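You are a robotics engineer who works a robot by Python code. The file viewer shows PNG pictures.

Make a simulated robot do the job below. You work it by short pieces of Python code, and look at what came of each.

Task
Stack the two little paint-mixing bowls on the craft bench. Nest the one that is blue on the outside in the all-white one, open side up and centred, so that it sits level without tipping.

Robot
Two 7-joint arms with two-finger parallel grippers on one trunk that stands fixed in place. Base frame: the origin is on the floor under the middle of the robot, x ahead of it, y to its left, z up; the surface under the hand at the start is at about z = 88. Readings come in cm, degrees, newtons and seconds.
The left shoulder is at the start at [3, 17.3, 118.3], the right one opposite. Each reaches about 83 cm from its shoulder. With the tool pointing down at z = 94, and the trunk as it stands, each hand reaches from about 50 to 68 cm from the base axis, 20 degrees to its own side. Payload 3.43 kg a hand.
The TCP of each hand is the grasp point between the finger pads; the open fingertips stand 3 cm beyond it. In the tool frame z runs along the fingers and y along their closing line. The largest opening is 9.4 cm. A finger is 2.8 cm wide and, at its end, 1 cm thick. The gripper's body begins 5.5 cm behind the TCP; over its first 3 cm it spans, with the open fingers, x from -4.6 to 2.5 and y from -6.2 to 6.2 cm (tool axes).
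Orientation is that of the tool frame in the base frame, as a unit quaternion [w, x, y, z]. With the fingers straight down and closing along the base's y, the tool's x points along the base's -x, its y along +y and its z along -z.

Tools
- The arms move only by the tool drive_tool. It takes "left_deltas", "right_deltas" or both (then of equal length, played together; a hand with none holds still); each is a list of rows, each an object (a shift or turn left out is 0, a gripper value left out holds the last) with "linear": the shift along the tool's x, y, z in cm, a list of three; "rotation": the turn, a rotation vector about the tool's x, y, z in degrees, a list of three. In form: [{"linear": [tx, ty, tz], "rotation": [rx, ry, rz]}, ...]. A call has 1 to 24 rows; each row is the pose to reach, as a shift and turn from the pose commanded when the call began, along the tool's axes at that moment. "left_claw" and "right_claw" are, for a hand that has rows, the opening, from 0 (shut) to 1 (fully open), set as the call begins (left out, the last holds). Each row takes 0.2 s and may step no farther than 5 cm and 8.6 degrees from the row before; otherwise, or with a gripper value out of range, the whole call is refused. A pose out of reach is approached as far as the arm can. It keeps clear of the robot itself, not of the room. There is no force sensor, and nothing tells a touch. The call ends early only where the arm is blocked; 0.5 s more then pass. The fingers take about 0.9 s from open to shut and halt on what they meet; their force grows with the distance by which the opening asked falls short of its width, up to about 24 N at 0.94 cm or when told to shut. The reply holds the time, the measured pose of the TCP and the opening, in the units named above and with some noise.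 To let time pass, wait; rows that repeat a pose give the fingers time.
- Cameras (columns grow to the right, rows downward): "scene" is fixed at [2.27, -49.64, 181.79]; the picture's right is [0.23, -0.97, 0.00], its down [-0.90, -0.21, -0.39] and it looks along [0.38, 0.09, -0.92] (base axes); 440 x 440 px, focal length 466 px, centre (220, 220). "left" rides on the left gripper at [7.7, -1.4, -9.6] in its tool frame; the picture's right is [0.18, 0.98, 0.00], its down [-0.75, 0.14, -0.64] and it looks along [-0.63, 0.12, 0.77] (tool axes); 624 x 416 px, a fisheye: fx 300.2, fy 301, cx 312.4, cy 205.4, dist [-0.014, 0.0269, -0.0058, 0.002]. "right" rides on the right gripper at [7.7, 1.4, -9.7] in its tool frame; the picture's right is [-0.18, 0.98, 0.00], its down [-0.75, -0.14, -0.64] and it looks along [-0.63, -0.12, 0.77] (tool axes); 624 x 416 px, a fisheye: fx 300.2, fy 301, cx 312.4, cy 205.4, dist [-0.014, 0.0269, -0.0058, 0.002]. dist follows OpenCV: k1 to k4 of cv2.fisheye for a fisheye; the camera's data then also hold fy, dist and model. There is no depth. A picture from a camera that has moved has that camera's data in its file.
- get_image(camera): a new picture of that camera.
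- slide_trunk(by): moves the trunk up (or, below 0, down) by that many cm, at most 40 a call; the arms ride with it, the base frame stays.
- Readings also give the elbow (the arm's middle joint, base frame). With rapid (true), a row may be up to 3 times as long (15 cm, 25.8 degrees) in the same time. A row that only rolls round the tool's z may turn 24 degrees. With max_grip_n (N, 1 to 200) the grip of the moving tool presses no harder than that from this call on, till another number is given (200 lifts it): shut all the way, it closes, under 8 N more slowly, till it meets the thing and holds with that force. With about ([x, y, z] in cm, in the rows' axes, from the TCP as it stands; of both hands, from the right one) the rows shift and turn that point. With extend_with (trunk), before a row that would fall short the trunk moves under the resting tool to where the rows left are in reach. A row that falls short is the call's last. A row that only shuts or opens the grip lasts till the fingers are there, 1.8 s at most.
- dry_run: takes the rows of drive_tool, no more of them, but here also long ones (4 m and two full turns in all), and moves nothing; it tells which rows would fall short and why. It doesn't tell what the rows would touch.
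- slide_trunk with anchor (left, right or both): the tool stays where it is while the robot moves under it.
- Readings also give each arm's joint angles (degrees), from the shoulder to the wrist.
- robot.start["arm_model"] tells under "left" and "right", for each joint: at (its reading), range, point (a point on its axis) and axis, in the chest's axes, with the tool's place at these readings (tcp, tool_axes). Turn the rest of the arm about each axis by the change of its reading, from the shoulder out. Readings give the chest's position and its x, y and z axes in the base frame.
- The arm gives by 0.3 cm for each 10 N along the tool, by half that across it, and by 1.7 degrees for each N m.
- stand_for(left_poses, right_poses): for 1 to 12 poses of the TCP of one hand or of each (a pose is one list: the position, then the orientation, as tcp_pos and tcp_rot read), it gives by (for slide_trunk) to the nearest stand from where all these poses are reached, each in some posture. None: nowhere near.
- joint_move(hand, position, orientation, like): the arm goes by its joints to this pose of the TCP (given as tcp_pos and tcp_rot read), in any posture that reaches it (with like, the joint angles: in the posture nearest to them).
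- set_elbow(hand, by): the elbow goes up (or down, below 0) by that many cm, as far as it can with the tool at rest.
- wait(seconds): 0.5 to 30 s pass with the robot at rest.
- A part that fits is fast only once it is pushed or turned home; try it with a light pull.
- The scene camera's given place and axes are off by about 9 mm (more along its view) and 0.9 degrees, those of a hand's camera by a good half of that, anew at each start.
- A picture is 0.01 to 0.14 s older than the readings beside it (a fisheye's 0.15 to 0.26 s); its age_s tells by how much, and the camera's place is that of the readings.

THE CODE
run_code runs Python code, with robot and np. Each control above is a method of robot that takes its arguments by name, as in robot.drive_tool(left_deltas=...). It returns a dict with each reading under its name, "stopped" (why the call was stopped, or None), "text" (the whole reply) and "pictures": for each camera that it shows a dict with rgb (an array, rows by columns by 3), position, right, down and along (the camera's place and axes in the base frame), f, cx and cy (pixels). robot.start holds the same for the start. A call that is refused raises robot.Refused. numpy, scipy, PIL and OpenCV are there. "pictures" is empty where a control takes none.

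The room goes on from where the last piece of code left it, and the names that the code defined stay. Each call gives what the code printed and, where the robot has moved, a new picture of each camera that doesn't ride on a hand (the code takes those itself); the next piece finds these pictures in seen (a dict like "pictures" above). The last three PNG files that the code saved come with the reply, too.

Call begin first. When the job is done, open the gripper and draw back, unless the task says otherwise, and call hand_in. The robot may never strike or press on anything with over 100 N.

Request:
begin()

```text
The code runs in /workdir/runs/start0.
clock: 0.0
left_tcp_pos: [42.13, -7.86, 113.46]
left_tcp_rot: [0.0, 0.0, 1.0, 0.0]
left_opening: 9.39
left_joint angles: [-40.0, 40.5, -5.2, 89.2, -14.4, 63.1, 43.6]
left_elbow: [21.41, 10.82, 144.37]
right_tcp_pos: [35.3, -44.81, 115.13]
right_tcp_rot: [0.001, 0.001, 1.0, -0.001]
right_opening: 9.42
right_joint angles: [34.3, 8.7, 2.9, 99.0, -19.6, 62.9, -24.0]
right_elbow: [9.9, -32.37, 146.42]
trunk travel left (down, up): [-30.0, 11.0]
chest position: [0.03, 0.04, 118.28]
chest axes: [[1.0, -0.0002, 0.0], [0.0002, 1.0, 0.0], [0.0, 0.0, 1.0]]
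at 0 s; pictures: scene
```

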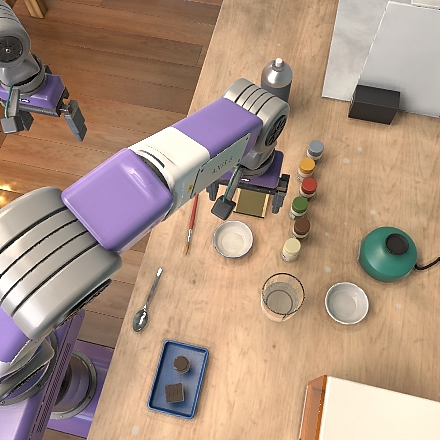

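```python
from PIL import Image
import cv2
print({k:v for k,v in robot.start.items() if k not in('pictures',)})
P={}
for c in ['scene','left','right']:
    r=robot.get_image(camera=c)
    p=r['pictures'][c]
    P[c]=p
    print(c,{k:v for k,v in p.items() if k!='rgb'})
    im=Image.fromarray(p['rgb'])
    im=im.resize((im.width*2,im.height*2),Image.LANCZOS)
    im.save(f'{c}.png')
```

```text
{'stopped': None, 'text': 'clock: 0.0\nleft_tcp_pos: [42.13, -7.86, 113.46]\nleft_tcp_rot: [0.0, 0.0, 1.0, 0.0]\nleft_opening: 9.39\nleft_joint angles: [-40.0, 40.5, -5.2, 89.2, -14.4, 63.1, 43.6]\nleft_elbow: [21.41, 10.82, 144.37]\nright_tcp_pos: [35.3, -44.81, 115.13]\nright_tcp_rot: [0.001, 0.001, 1.0, -0.001]\nright_opening: 9.42\nright_joint angles: [34.3, 8.7, 2.9, 99.0, -19.6, 62.9, -24.0]\nright_elbow: [9.9, -32.37, 146.42]\ntrunk travel left (down, up): [-30.0, 11.0]\nchest position: [0.03, 0.04, 118.28]\nchest axes: [[1.0, -0.0002, 0.0], [0.0002, 1.0, 0.0], [0.0, 0.0, 1.0]]', 'clock': 0.0, 'left_tcp_pos': [42.13, -7.86, 113.46], 'left_tcp_rot': [0.0, 0.0, 1.0, 0.0], 'left_opening': 9.39, 'left_joint angles': [-40.0, 40.5, -5.2, 89.2, -14.4, 63.1, 43.6], 'left_elbow': [21.41, 10.82, 144.37], 'right_tcp_pos': [35.3, -44.81, 115.13], 'right_tcp_rot': [0.001, 0.001, 1.0, -0.001], 'right_opening': 9.42, 'right_joint angles': [34.3, 8.7, 2.9, 99.0, -19.6, 62.9, -24.0], 'right_elbow': [9.9, -32.37, 146.42], 'trunk travel left (down, up)': [-30.0, 11.0], 'chest position': [0.03, 0.04, 118.28], 'chest axes': [[1.0, -0.0002, 0.0], [0.0002, 1.0, 0.0], [0.0, 0.0, 1.0]], 'arm_model': {'left': {'at': [-40.03, 40.49, -5.22, 89.21, -14.36, 63.1, 43.64], 'range': [[-129.0, 129.0], [-84.0, 118.0], [-147.0, 147.0], [2.0, 147.0], [-164.0, 164.0], [-115.0, 115.0], [-172.0, 172.0]], 'point':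 [[3.0, 11.92, -14.85], [3.0, 17.34, 0.0], [7.81, 16.07, 8.3], [21.29, 10.93, 26.0], [29.17, 4.63, 24.76], [42.23, -7.83, 15.61], [42.23, -7.83, 8.61]], 'axis': [[0.0, 0.3429, 0.9394], [0.6433, 0.7192, -0.2626], [-0.4971, 0.1315, -0.8577], [0.5876, 0.7783, -0.2212], [-0.6453, 0.6157, 0.4523], [0.6903, 0.7235, 0.0], [-0.0001, 0.0, 1.0]], 'slides': [False, False, False, False, False, False, False], 'tcp': [42.23, -7.83, -4.89], 'tool_axes': [[-1.0, 0.0002, -0.0001], [0.0002, 1.0, 0.0], [0.0001, 0.0, -1.0]]}, 'right': {'at': [34.33, 8.68, 2.91, 99.0, -19.63, 62.88, -23.99], 'range': [[-129.0, 129.0], [-84.0, 118.0], [-147.0, 147.0], [2.0, 147.0], [-164.0, 164.0], [-115.0, 115.0], [-172.0, 172.0]], 'point': [[3.0, -11.92, -14.85], [3.0, -17.34, 0.0], [4.21, -21.4, 8.7], [10.01, -32.38, 27.87], [18.67, -37.53, 26.51], [35.15, -44.84, 17.3], [35.15, -44.84, 10.3]], 'axis': [[0.0, 0.3429, -0.9394], [0.564, 0.7757, 0.2832], [0.1247, -0.419, 0.8994], [0.5218, 0.7987, 0.2997], [0.814, -0.3611, -0.455], [0.4057, 0.914, 0.0006], [0.0012, 0.0001, -1.0]], 'slides': [False, False, False, False, False, False, False], 'tcp': [35.17, -44.83, -3.2], 'tool_axes': [[-1.0, -0.0009, -0.0012], [-0.0009, 1.0, 0.0001], [0.0012, 0.0001, -1.0]]}}}
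scene {'position': array([  2.27, -49.64, 181.79]), 'right': array([ 0.2315, -0.9728,  0.    ]), 'down': array([-0.8961, -0.2132, -0.3892]), 'along': array([ 0.3786,  0.0901, -0.9212]), 'f': 465.9, 'cx': 220.0, 'cy': 220.0, 'age_s': 0.082}
left {'position': array([ 34.71,  -9.22, 123.04]), 'right': array([-1.839e-01,  9.830e-01,  1.000e-04]), 'down': array([0.7535, 0.141 , 0.6422]), 'along': array([ 0.6313,  0.1181, -0.7665]), 'f': 300.2, 'cx': 312.4, 'cy': 205.4, 'fy': 301.0, 'dist': array([-0.014 ,  0.0269, -0.0058,  0.002 ]), 'model': 'fisheye', 'age_s': 0.199}
right {'position': array([ 27.44, -43.36, 124.8 ]), 'right': array([0.1828, 0.9831, 0.0017]), 'down': array([ 0.7531, -0.1412,  0.6425]), 'along': array([ 0.6319, -0.1162, -0.7663]), 'f': 300.2, 'cx': 312.4, 'cy': 205.4, 'fy': 301.0, 'dist': array([-0.014 ,  0.0269, -0.0058,  0.002 ]), 'model': 'fisheye', 'age_s': 0.192}
at 0 s; pictures: scene.png, left.png, right.png
```

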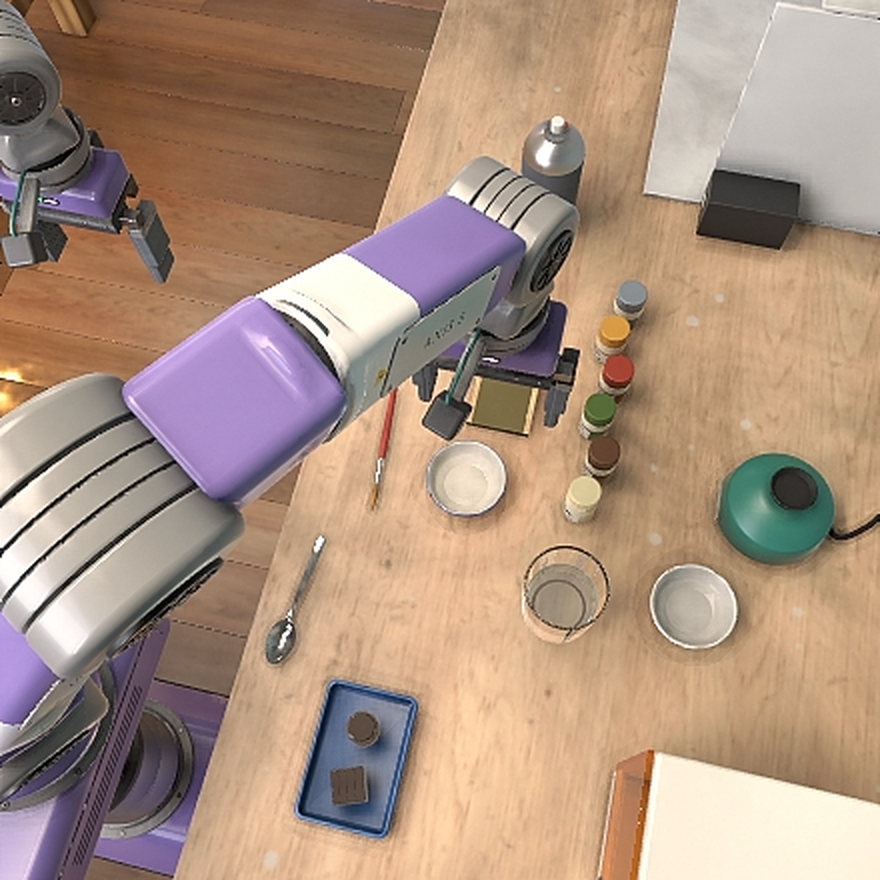

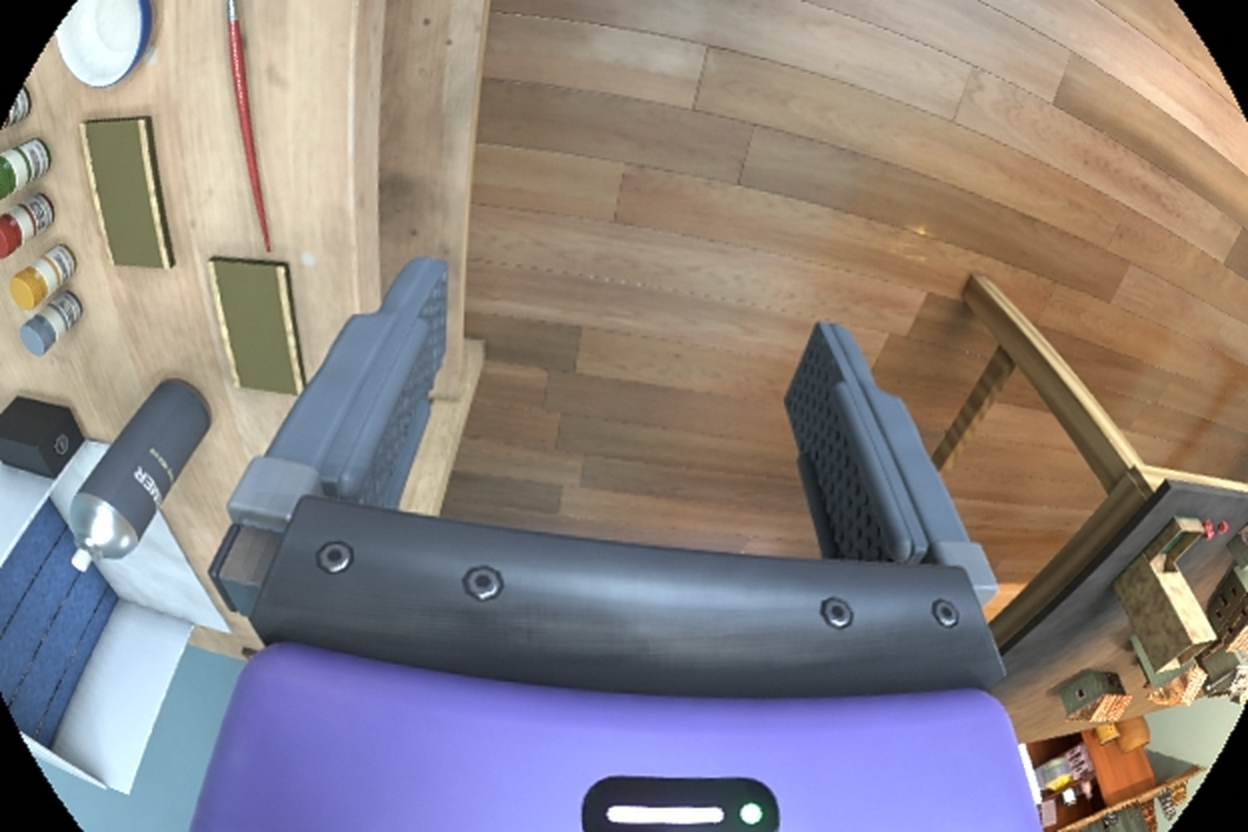

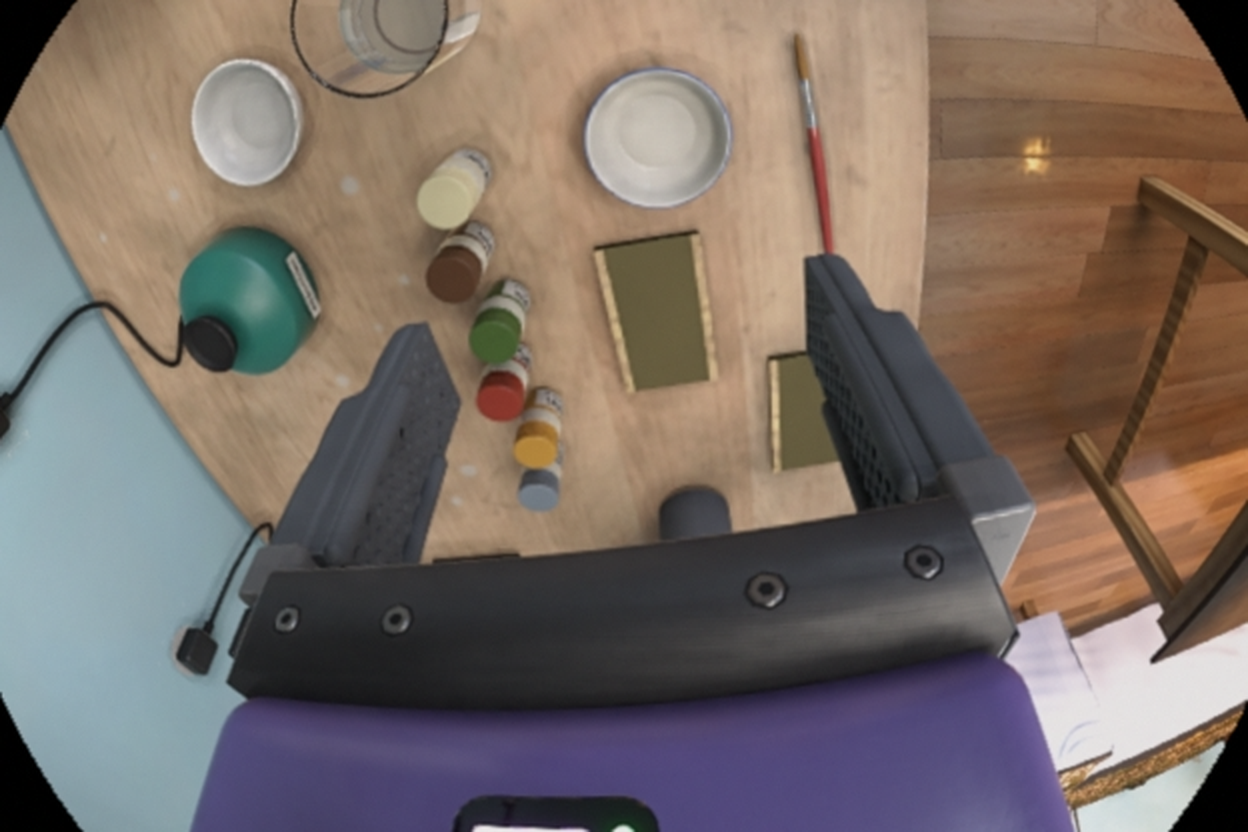

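```python
from scipy.spatial.transform import Rotation as Rot
from scipy.optimize import least_squares
def ray(p,u,v):
    if p.get('model')=='fisheye':
        K=np.array([[p['f'],0,p['cx']],[0,p['fy'],p['cy']],[0,0,1.]])
        x=(u-p['cx'])/p['f']; y=(v-p['cy'])/p['fy']
        rd=np.hypot(x,y); k=p['dist']; th=rd
        for _ in range(20):
            f=th*(1+k[0]*th**2+k[1]*th**4+k[2]*th**6+k[3]*th**8)-rd
            df=1+3*k[0]*th**2+5*k[1]*th**4+7*k[2]*th**6+9*k[3]*th**8
            th-=f/df
        s=np.sin(th)/max(rd,1e-9)
        d=x*s*p['right']+y*s*p['down']+np.cos(th)*p['along']
    else:
        d=(u-p['cx'])/p['f']*p['right']+(v-p['cy'])/p['f']*p['down']+p['along']
    return d/np.linalg.norm(d)
def hit(p,u,v,z):
    d=ray(p,u,v); o=np.array(p['position']); return o+d*(z-o[2])/d[2]
def proj(p,X):
    X=np.atleast_2d(X)-p['position']
    x=X@p['right'];y=X@p['down'];z=X@p['along']
    if p.get('model')=='fisheye':
        r=np.hypot(x,y); th=np.arctan2(r,z);k=p['dist']
        rd=th*(1+k[0]*th**2+k[1]*th**4+k[2]*th**6+k[3]*th**8)
        return np.c_[p['cx']+p['f']*rd*x/r,p['cy']+p['fy']*rd*y/r]
    return np.c_[p['cx']+p['f']*x/z,p['cy']+p['f']*y/z]
def tri(obs):
    A=np.zeros((3,3));b=np.zeros(3)
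    for p,u,v in obs:
        d=ray(p,u,v);M=np.eye(3)-np.outer(d,d);A+=M;b+=M@p['position']
    X=np.linalg.solve(A,b)
    return X,[np.round(proj(p,X)[0]-[u,v],1) for p,u,v in obs]
S,R,L=P['scene'],P['right'],P['left']
print('blue',tri([(S,233,239.3),(R,329,69)]))
print('white',tri([(S,347,303),(R,123.5,61)]))
print('brush tip',tri([(S,186.5,254),(R,399.5,17)]))
print('plate corner',tri([(S,264,217.5),(R,297.5,124)]))
for n,u,v in [('blue',233,239),('bl',213,239),('br',253,239),('white',347,303),('wl',325,303),('wr',369,303),('glass',283,295),('green',388,254),('cream',291,247)]:
    print(n,hit(S,u,v,91).round(1))
def crop(p,u0,v0,u1,v1,s,name):
    im=Image.fromarray(p['rgb']).crop((u0,v0,u1,v1)); im=im.resize((im.width*s,im.height*s),Image.BICUBIC); im.save(name)
crop(S,200,200,400,350,6,'a.png')
crop(R,70,0,400,160,4,'b.png')
```

```text
blue (array([ 37.54747989, -43.53347007,  86.06651551]), [array([-2.8,  0.5]), array([-4.1,  2.5])])
white (array([ 28.54606805, -69.56594557,  88.099625  ]), [array([-1.4,  1.7]), array([-0.7,  3.1])])
brush tip (array([ 30.46307671, -35.47508044,  92.72630287]), [array([-2.4, -2.4]), array([-6.2, -2.7])])
plate corner (array([ 48.14089195, -49.70992042,  77.62602089]), [array([-0.1,  0.2]), array([0. , 0.3])])
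blue [ 36.  -44.4  91. ]
bl [ 35.1 -40.3  91. ]
br [ 37.  -48.4  91. ]
white [ 28.1 -69.2  91. ]
wl [ 27.1 -65.   91. ]
wr [ 29.1 -73.4  91. ]
glass [ 26.8 -56.6  91. ]
green [ 40.2 -76.1  91. ]
cream [ 37.1 -56.4  91. ]
at 0 s; pictures: a.png, b.png
```

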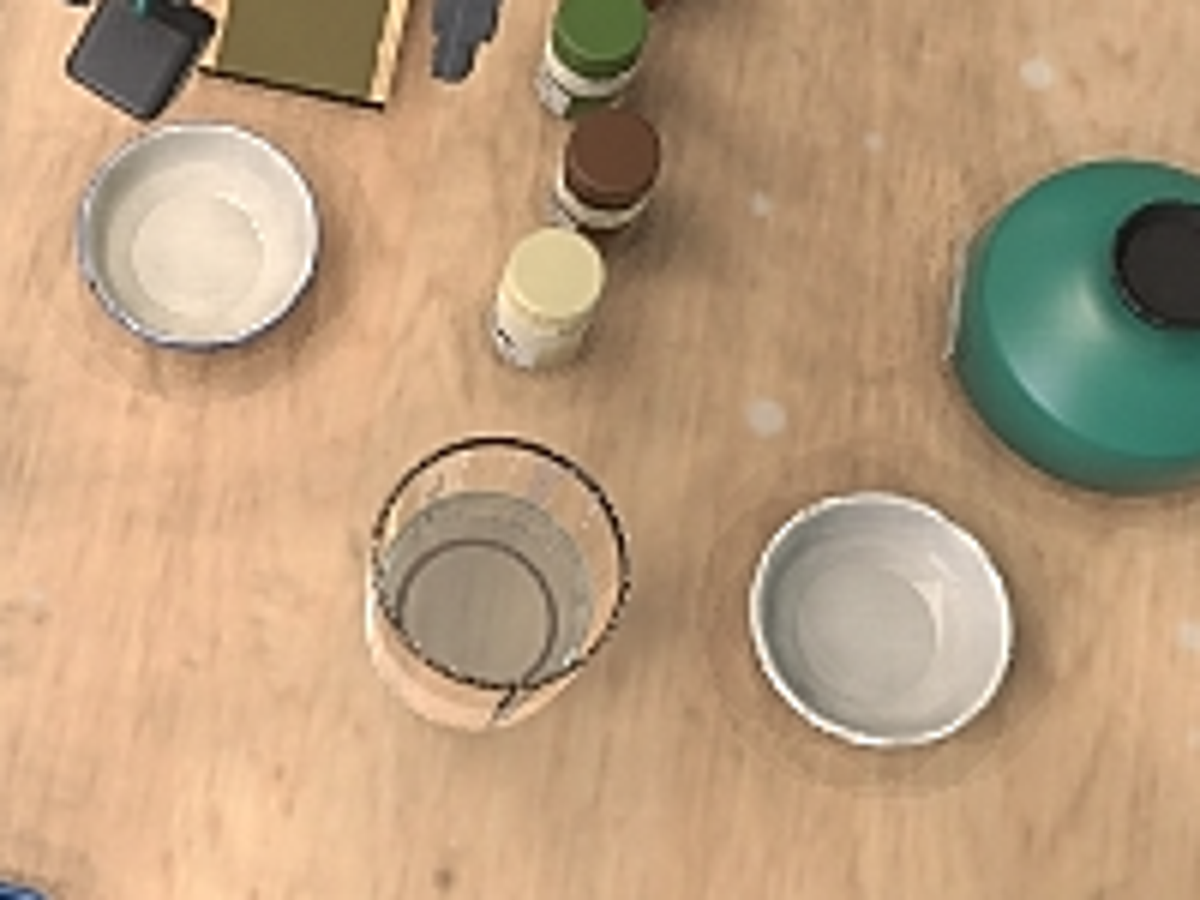

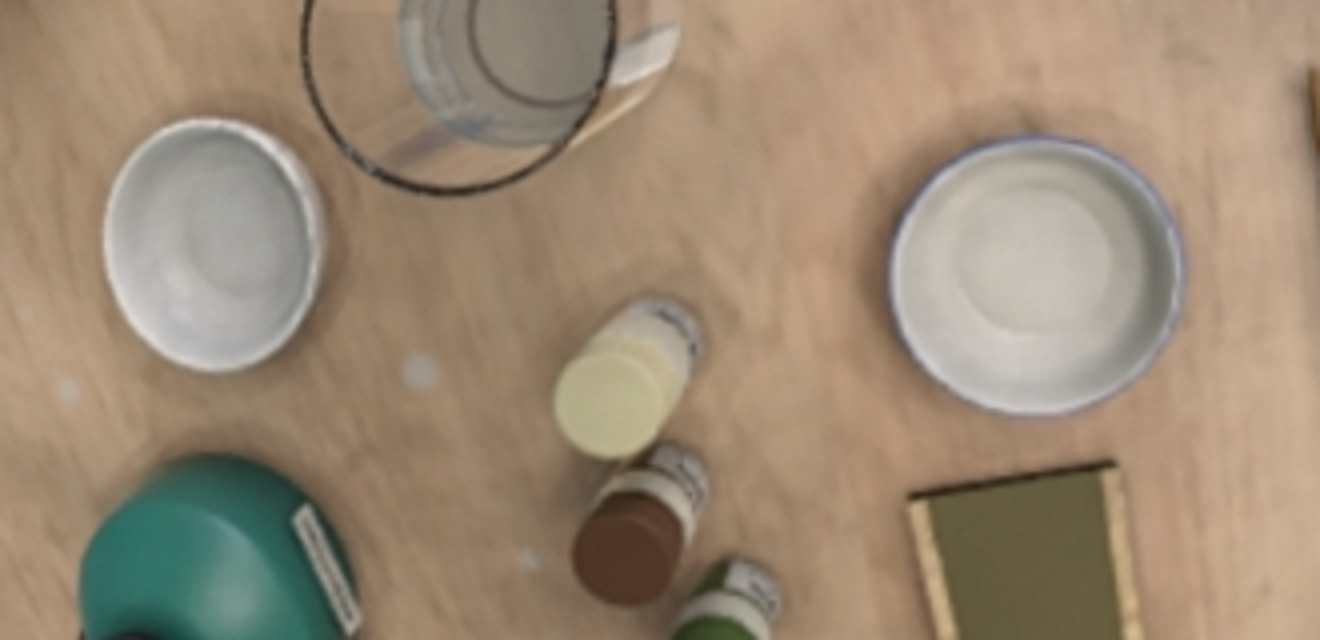

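```python
def q2R(q): return Rot.from_quat([q[1],q[2],q[3],q[0]])
def R2q(R):
    x,y,z,w=R.as_quat(); return [w,x,y,z]
DOWN=q2R([0,0,1,0])
state={'r':robot.start}
def cur(hand='right'):
    r=state['r']; return np.array(r[hand+'_tcp_pos'],float),q2R(r[hand+'_tcp_rot'])
cmd={'right':cur('right'),'left':cur('left')}
def rows_to(p0,R0,p1,R1,step=3.0,rstep=6.0):
    dl=R0.inv().apply(np.array(p1)-p0); rv=(R0.inv()*R1).as_rotvec(degrees=True)
    n=int(max(1,np.ceil(np.linalg.norm(dl)/step),np.ceil(np.linalg.norm(rv)/rstep)))
    return [{'linear':(dl*i/n).tolist(),'rotation':(rv*i/n).tolist()} for i in range(1,n+1)]
def move(p1,R1=None,hand='right',step=3.0,rstep=6.0,claw=None,verbose=True,**kw):
    p0,R0=cmd[hand]
    if R1 is None: R1=R0
    p1=np.array(p1,float)
    rows=rows_to(p0,R0,p1,R1,step,rstep)
    if len(rows)>24:
        pm=(p0+p1)/2; Rm=R0*Rot.from_rotvec((R0.inv()*R1).as_rotvec()/2)
        r=move(pm,Rm,hand,step,rstep,claw,verbose,**kw)
        if r['stopped']: return r
        return move(p1,R1,hand,step,rstep,claw,verbose,**kw)
    a={hand+'_deltas':rows}; a.update(kw)
    if claw is not None: a[hand+'_claw']=claw
    r=robot.drive_tool(**a); state['r']=r
    pm,Rm=cur(hand)
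    if r['stopped'] or np.linalg.norm(pm-p1)>1.0: 
        cmd[hand]=(pm,Rm); print('!!',r['text'])
    else: cmd[hand]=(p1,R1)
    if verbose: print('at',pm,'err',(pm-p1).round(2),'rot err',(Rm*R1.inv()).as_rotvec(degrees=True).round(2),'open',r[hand+'_opening'],'j',r[hand+'_joint angles'],'el',r[hand+'_elbow'])
    return r
V=[]
def snap(name=None,cam='right',s=2,w=0.5):
    if w: state['r']=robot.wait(seconds=w)
    r=robot.get_image(camera=cam); p=r['pictures'][cam]
    p['tcp']=(np.array(r['right_tcp_pos']),q2R(r['right_tcp_rot'])) if 'right_tcp_pos' in r else cur()
    V.append(p)
    if name:
        im=Image.fromarray(p['rgb']); im.resize((im.width*s,im.height*s),Image.BICUBIC).save(name)
    print('view',len(V)-1,p['position'])
    return p
def yaw(a): return Rot.from_euler('z',a,degrees=True)*DOWN
snap()
move([27,-45,113],DOWN); snap('v1.png')
move([22,-57,115],DOWN); snap('v2.png')
move([24,-68,115],DOWN); snap('v3.png')
```

```text
view 0 [ 27.45 -43.35 124.79]
at [ 26.74 -44.94 113.05] err [-0.26  0.06  0.05] rot err [-0.11 -0.11 -0.11] open 9.42 j [39.4, -1.4, -1.8, 114.7, -18.4, 54.6, -32.0] el [5.09, -30.11, 148.22]
view 1 [ 18.92 -43.37 122.73]
at [ 21.62 -57.11 114.99] err [-0.38 -0.11 -0.01] rot err [ 0.   -0.11 -0.11] open 9.42 j [49.0, 5.8, -11.5, 94.8, -9.6, 62.4, -57.1] el [6.95, -33.26, 146.44]
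view 2 [ 14.01 -55.62 124.54]
at [ 23.93 -68.04 114.9 ] err [-0.07 -0.04 -0.1 ] rot err [0.23 0.   0.11] open 9.42 j [56.1, 26.5, -12.6, 58.9, -2.2, 76.8, -66.4] el [12.32, -40.64, 138.79]
view 3 [ 16.27 -66.47 124.62]
at 6 s; pictures: scene, v1.png, v2.png, v3.png
```

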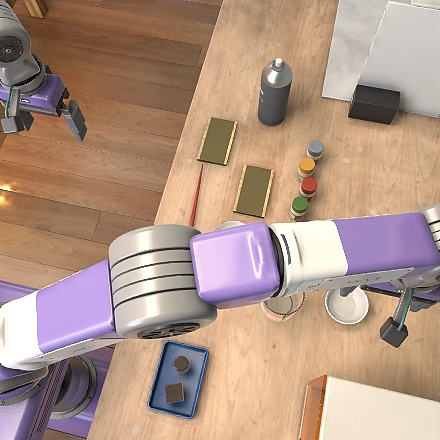

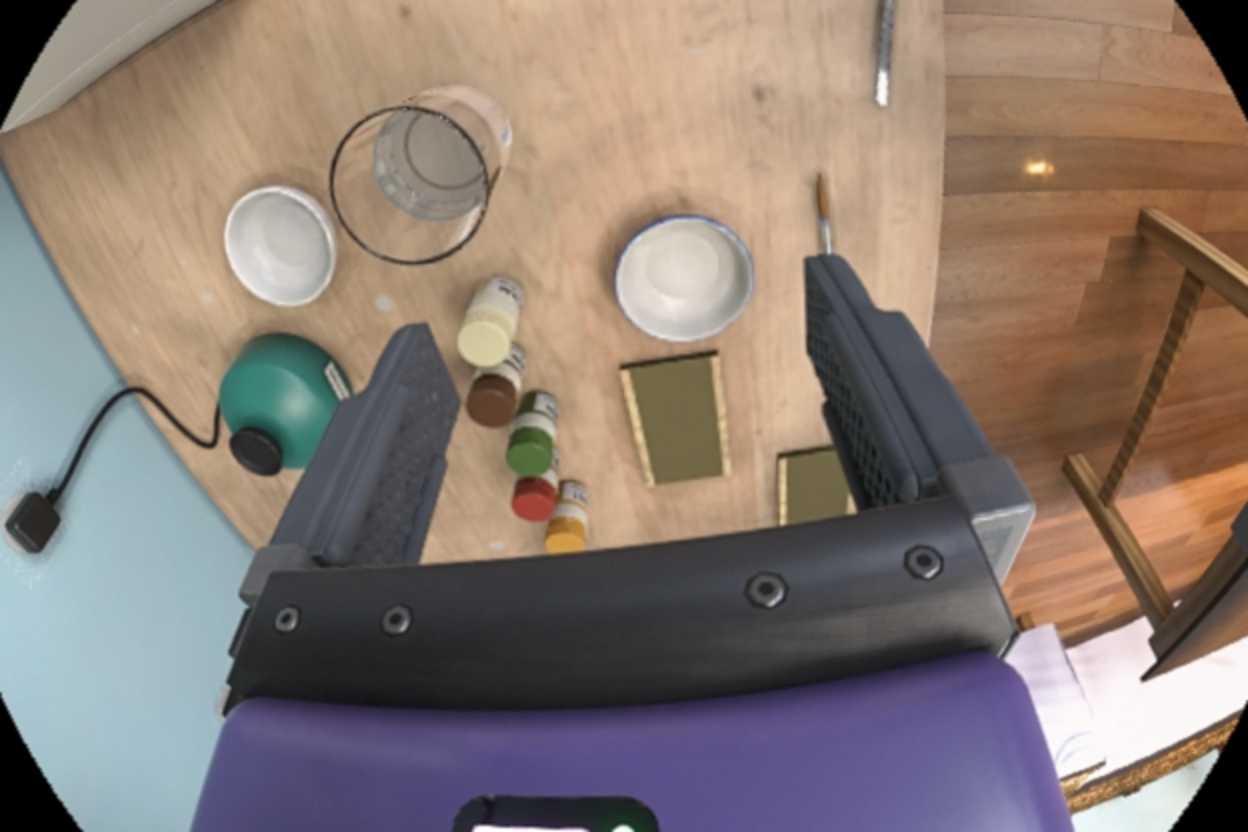

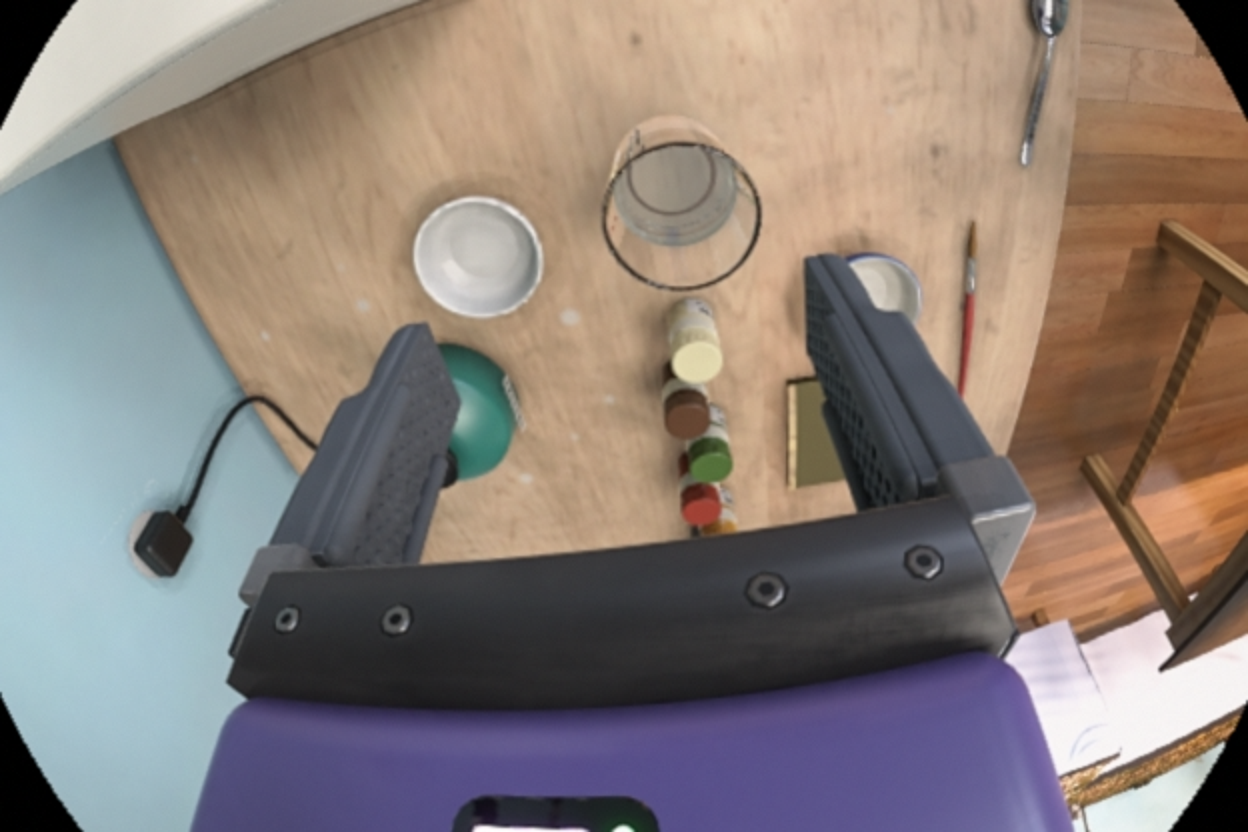

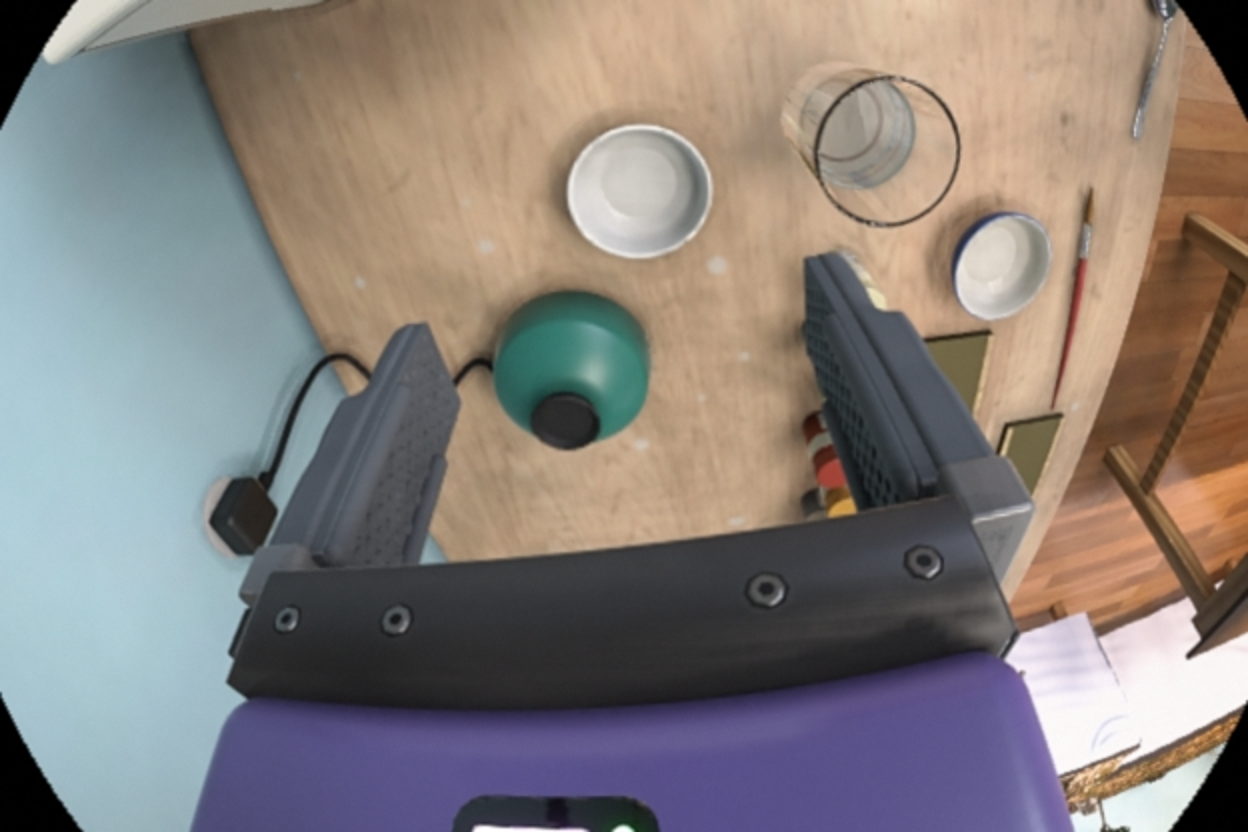

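```python
def T(*obs):
    X,e=tri([(V[i] if not isinstance(i,dict) else i,u/2-.25,v/2-.25) for i,u,v in obs]); return X.round(2),[x.tolist() for x in e]
print('spot',T((0,350,185),(1,384,302),(2,570,317),(3,717,265)))
print('spot2',T((0,173,193),(1,207,297),(2,363,305),(3,487,246)))
print('brush tip',T((0,799,34),(1,820,174),(2,973,221),(3,1091,187)))
print('spoon',T((1,882,104),(2,1025,164),(3,1136,138)))
print('blue',T((0,658,138),(1,685,278),(3,1002,265)))
print('white',T((0,247,122),(1,280,245),(2,478,257),(3,640,191)))
print('glass rim',T((1,410,185),(2,682,216),(3,888,151)))
print('green top',T((0,210,343),(1,255,451),(3,565,421)))
print('cream top',T((0,444,203),(1,484,342),(2,697,361)))
print('box foot', hit(V[2],190/2,105/2,88),hit(V[2],400/2,10/2,88))
print(hit(S,306,385,88),hit(S,300,438,88))
for z in [100,105,110,115,120]: print(z,hit(S,326,376,z).round(1),hit(S,439,402,z).round(1),hit(S,322,439,z).round(1))
```

```text
spot (array([ 35.01, -63.55,  87.77]), [[-0.0, -0.4], [0.5, 0.7], [-0.7, -0.1], [0.3, -0.2]])
spot2 (array([ 30.53, -78.52,  87.9 ]), [[0.1, -0.1], [0.2, 0.6], [-0.6, -0.1], [0.3, -0.4]])
brush tip (array([ 31.23, -33.68,  88.24]), [[-0.1, -0.1], [0.2, 0.5], [-0.2, -0.4], [0.1, 0.1]])
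spoon (array([ 27.13, -29.47,  88.09]), [[0.1, 0.9], [-0.1, 0.0], [0.1, -0.7]])
blue (array([ 36.09, -42.94,  90.38]), [[0.5, -0.7], [-0.2, 1.0], [-0.3, -0.2]])
white (array([ 28.01, -67.74,  90.28]), [[-0.3, -0.7], [0.8, 1.0], [-0.6, -0.0], [0.1, -0.3]])
glass rim (array([ 25.3 , -54.82,  96.45]), [[0.2, 0.8], [-0.3, -0.4], [0.2, -0.4]])
green top (array([ 40.36, -74.94,  95.39]), [[-0.5, -0.1], [0.6, 0.4], [-0.1, -0.4]])
cream top (array([ 36.37, -55.15,  93.55]), [[0.6, -1.1], [0.1, 1.1], [-0.6, 0.0]])
box foot [ 11.80175745 -85.46551062  88.        ] [ 11.73632616 -68.47826258  88.        ]
[ 11.47825073 -64.25033374  88.        ] [  2.189707   -64.66077436  88.        ]
100 [ 12.5 -65.4 100. ] [ 12.7 -84.  100. ] [  2.9 -66.2 100. ]
105 [ 11.9 -64.4 105. ] [ 12.1 -81.9 105. ] [  2.8 -65.2 105. ]
110 [ 11.2 -63.5 110. ] [ 11.5 -79.8 110. ] [  2.8 -64.1 110. ]
115 [ 10.6 -62.5 115. ] [ 10.8 -77.7 115. ] [  2.8 -63.1 115. ]
120 [ 10.  -61.5 120. ] [ 10.2 -75.6 120. ] [  2.7 -62.1 120. ]
at 6 s; pictures: none, as the robot has not moved
```

```python
move([29,-68,106],DOWN); snap('v4.png')
move([29,-68,106],yaw(-35)); snap('v5.png')
move([29,-68,106],yaw(35)); snap('v6.png')
```

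```text
at [ 28.92 -68.06 106.05] err [-0.08 -0.06  0.05] rot err [ 0.   -0.11  0.11] open 9.42 j [53.6, 36.4, -12.0, 58.6, -2.2, 67.8, -61.8] el [15.35, -42.47, 134.55]
view 4 [ 21.14 -66.5  115.67]
at [ 28.92 -68.11 105.96] err [-0.08 -0.11 -0.04] rot err [-0.03 -0.11  0.09] open 9.42 j [50.3, 36.9, -18.7, 58.9, 2.6, 67.4, -29.3] el [16.24, -42.32, 134.48]
view 5 [ 23.35 -62.44 115.59]
at [ 28.96 -68.11 105.99] err [-0.04 -0.11 -0.01] rot err [0.11 0.03 0.53] open 9.42 j [57.3, 36.2, -5.0, 58.6, -7.1, 67.9, -94.6] el [14.42, -42.84, 134.38]
view 6 [ 21.8  -71.25 115.63]
at 13 s; pictures: scene, v4.png, v5.png, v6.png
```

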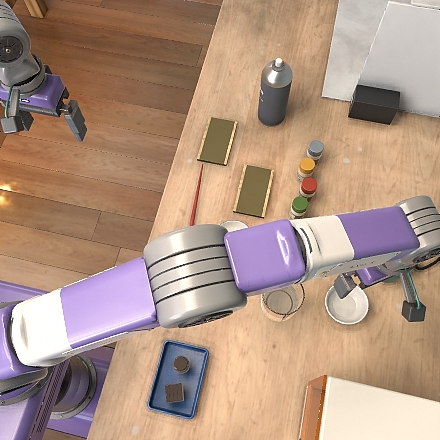

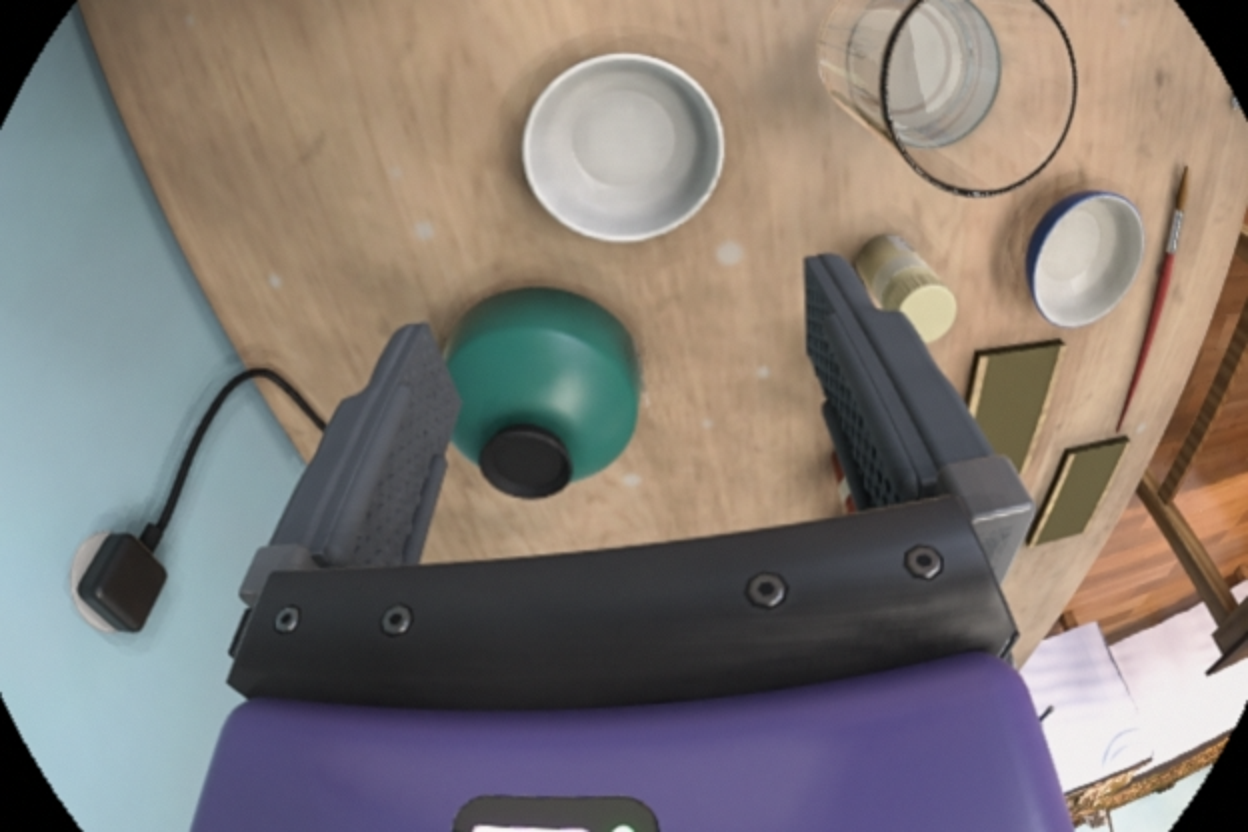

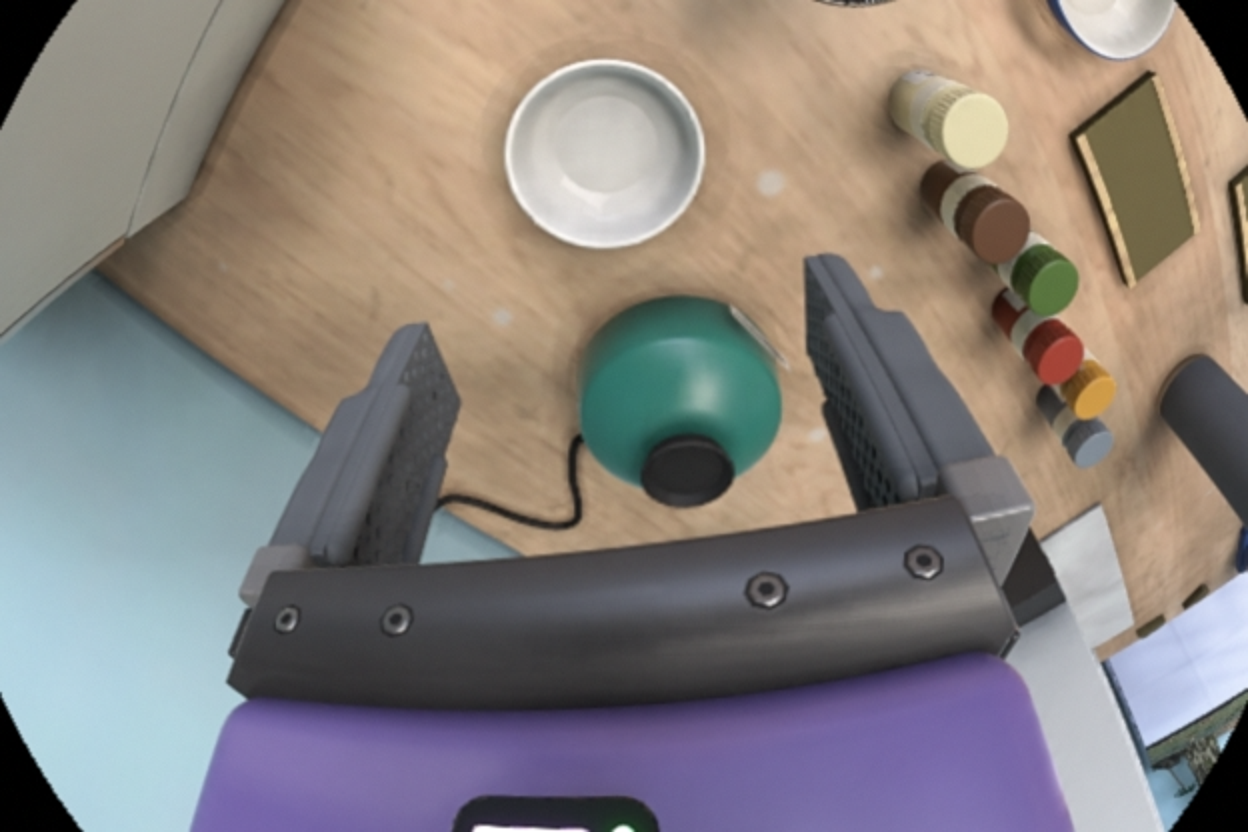

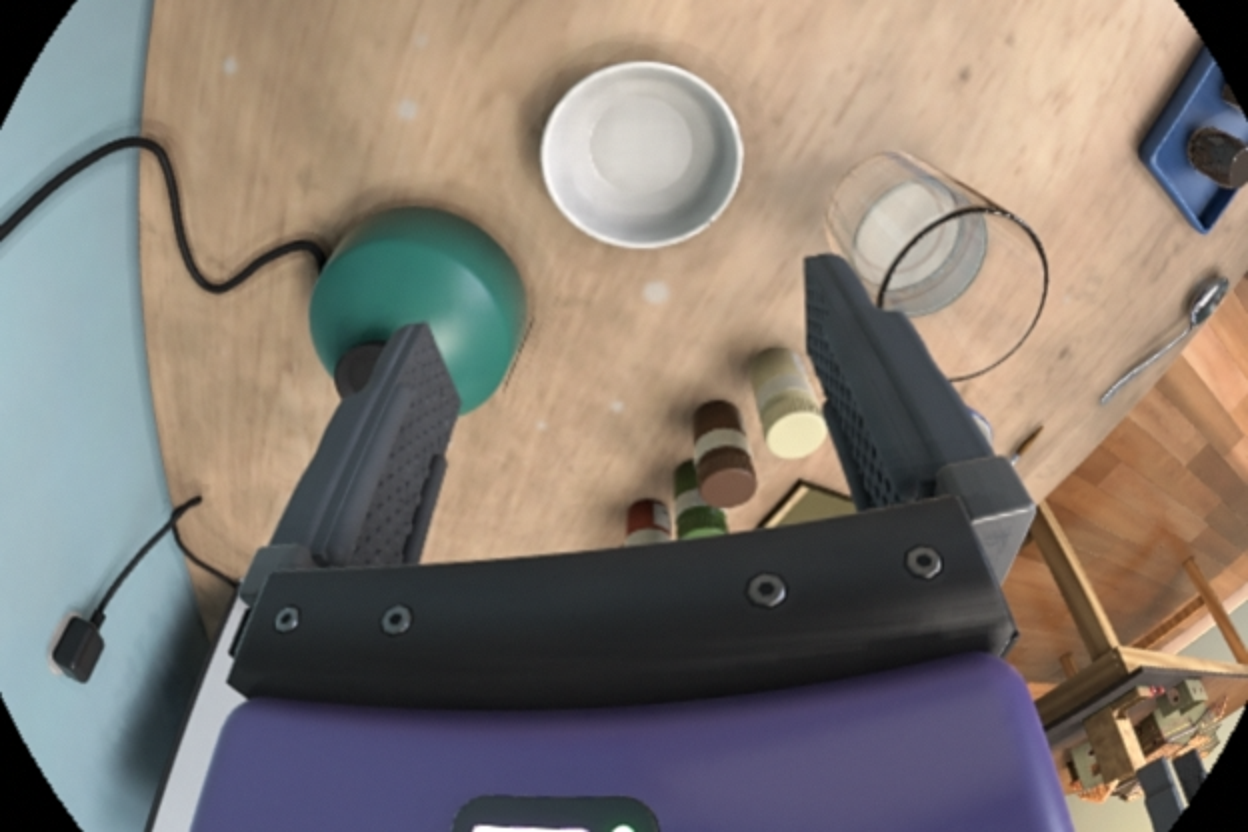

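```python
move([29,-68,108],DOWN)
move([34,-43,108],DOWN)
move([34,-43,103],DOWN); snap('v7.png')
move([34,-43,103],yaw(40)); snap('v8.png')
move([34,-43,103],yaw(-40)); snap('v9.png')
```

```text
at [ 28.9  -67.94 108.08] err [-0.1   0.06  0.08] rot err [ 0.46 -0.11  0.11] open 9.42 j [53.7, 35.2, -11.6, 57.0, -2.5, 70.9, -61.8] el [15.29, -42.31, 134.92]
at [ 33.82 -43.15 107.95] err [-0.18 -0.15 -0.05] rot err [ 0.   -0.11  0.23] open 9.42 j [24.4, 11.5, -10.8, 110.0, -19.0, 48.4, -23.5] el [11.56, -32.2, 145.57]
at [ 33.81 -43.18 103.01] err [-0.19 -0.18  0.01] rot err [0.23 0.   0.23] open 9.42 j [26.2, 17.6, -11.7, 111.9, -19.1, 40.2, -23.7] el [14.05, -33.35, 144.17]
view 7 [ 26.1  -41.86 112.48]
at [ 33.88 -42.9  103.  ] err [-0.12  0.1   0.  ] rot err [0.11 0.04 0.24] open 9.42 j [32.2, 17.1, -4.4, 112.2, -22.6, 41.0, -60.6] el [13.67, -34.07, 143.66]
view 8 [ 27.12 -46.74 112.58]
at [ 33.87 -43.05 102.93] err [-0.13 -0.05 -0.07] rot err [-0.04 -0.11  0.01] open 9.42 j [19.0, 17.9, -20.1, 112.5, -15.4, 39.1, 13.4] el [14.93, -32.53, 144.35]
view 9 [ 28.75 -36.93 112.49]
at 24 s; pictures: scene, v7.png, v8.png, v9.png
```

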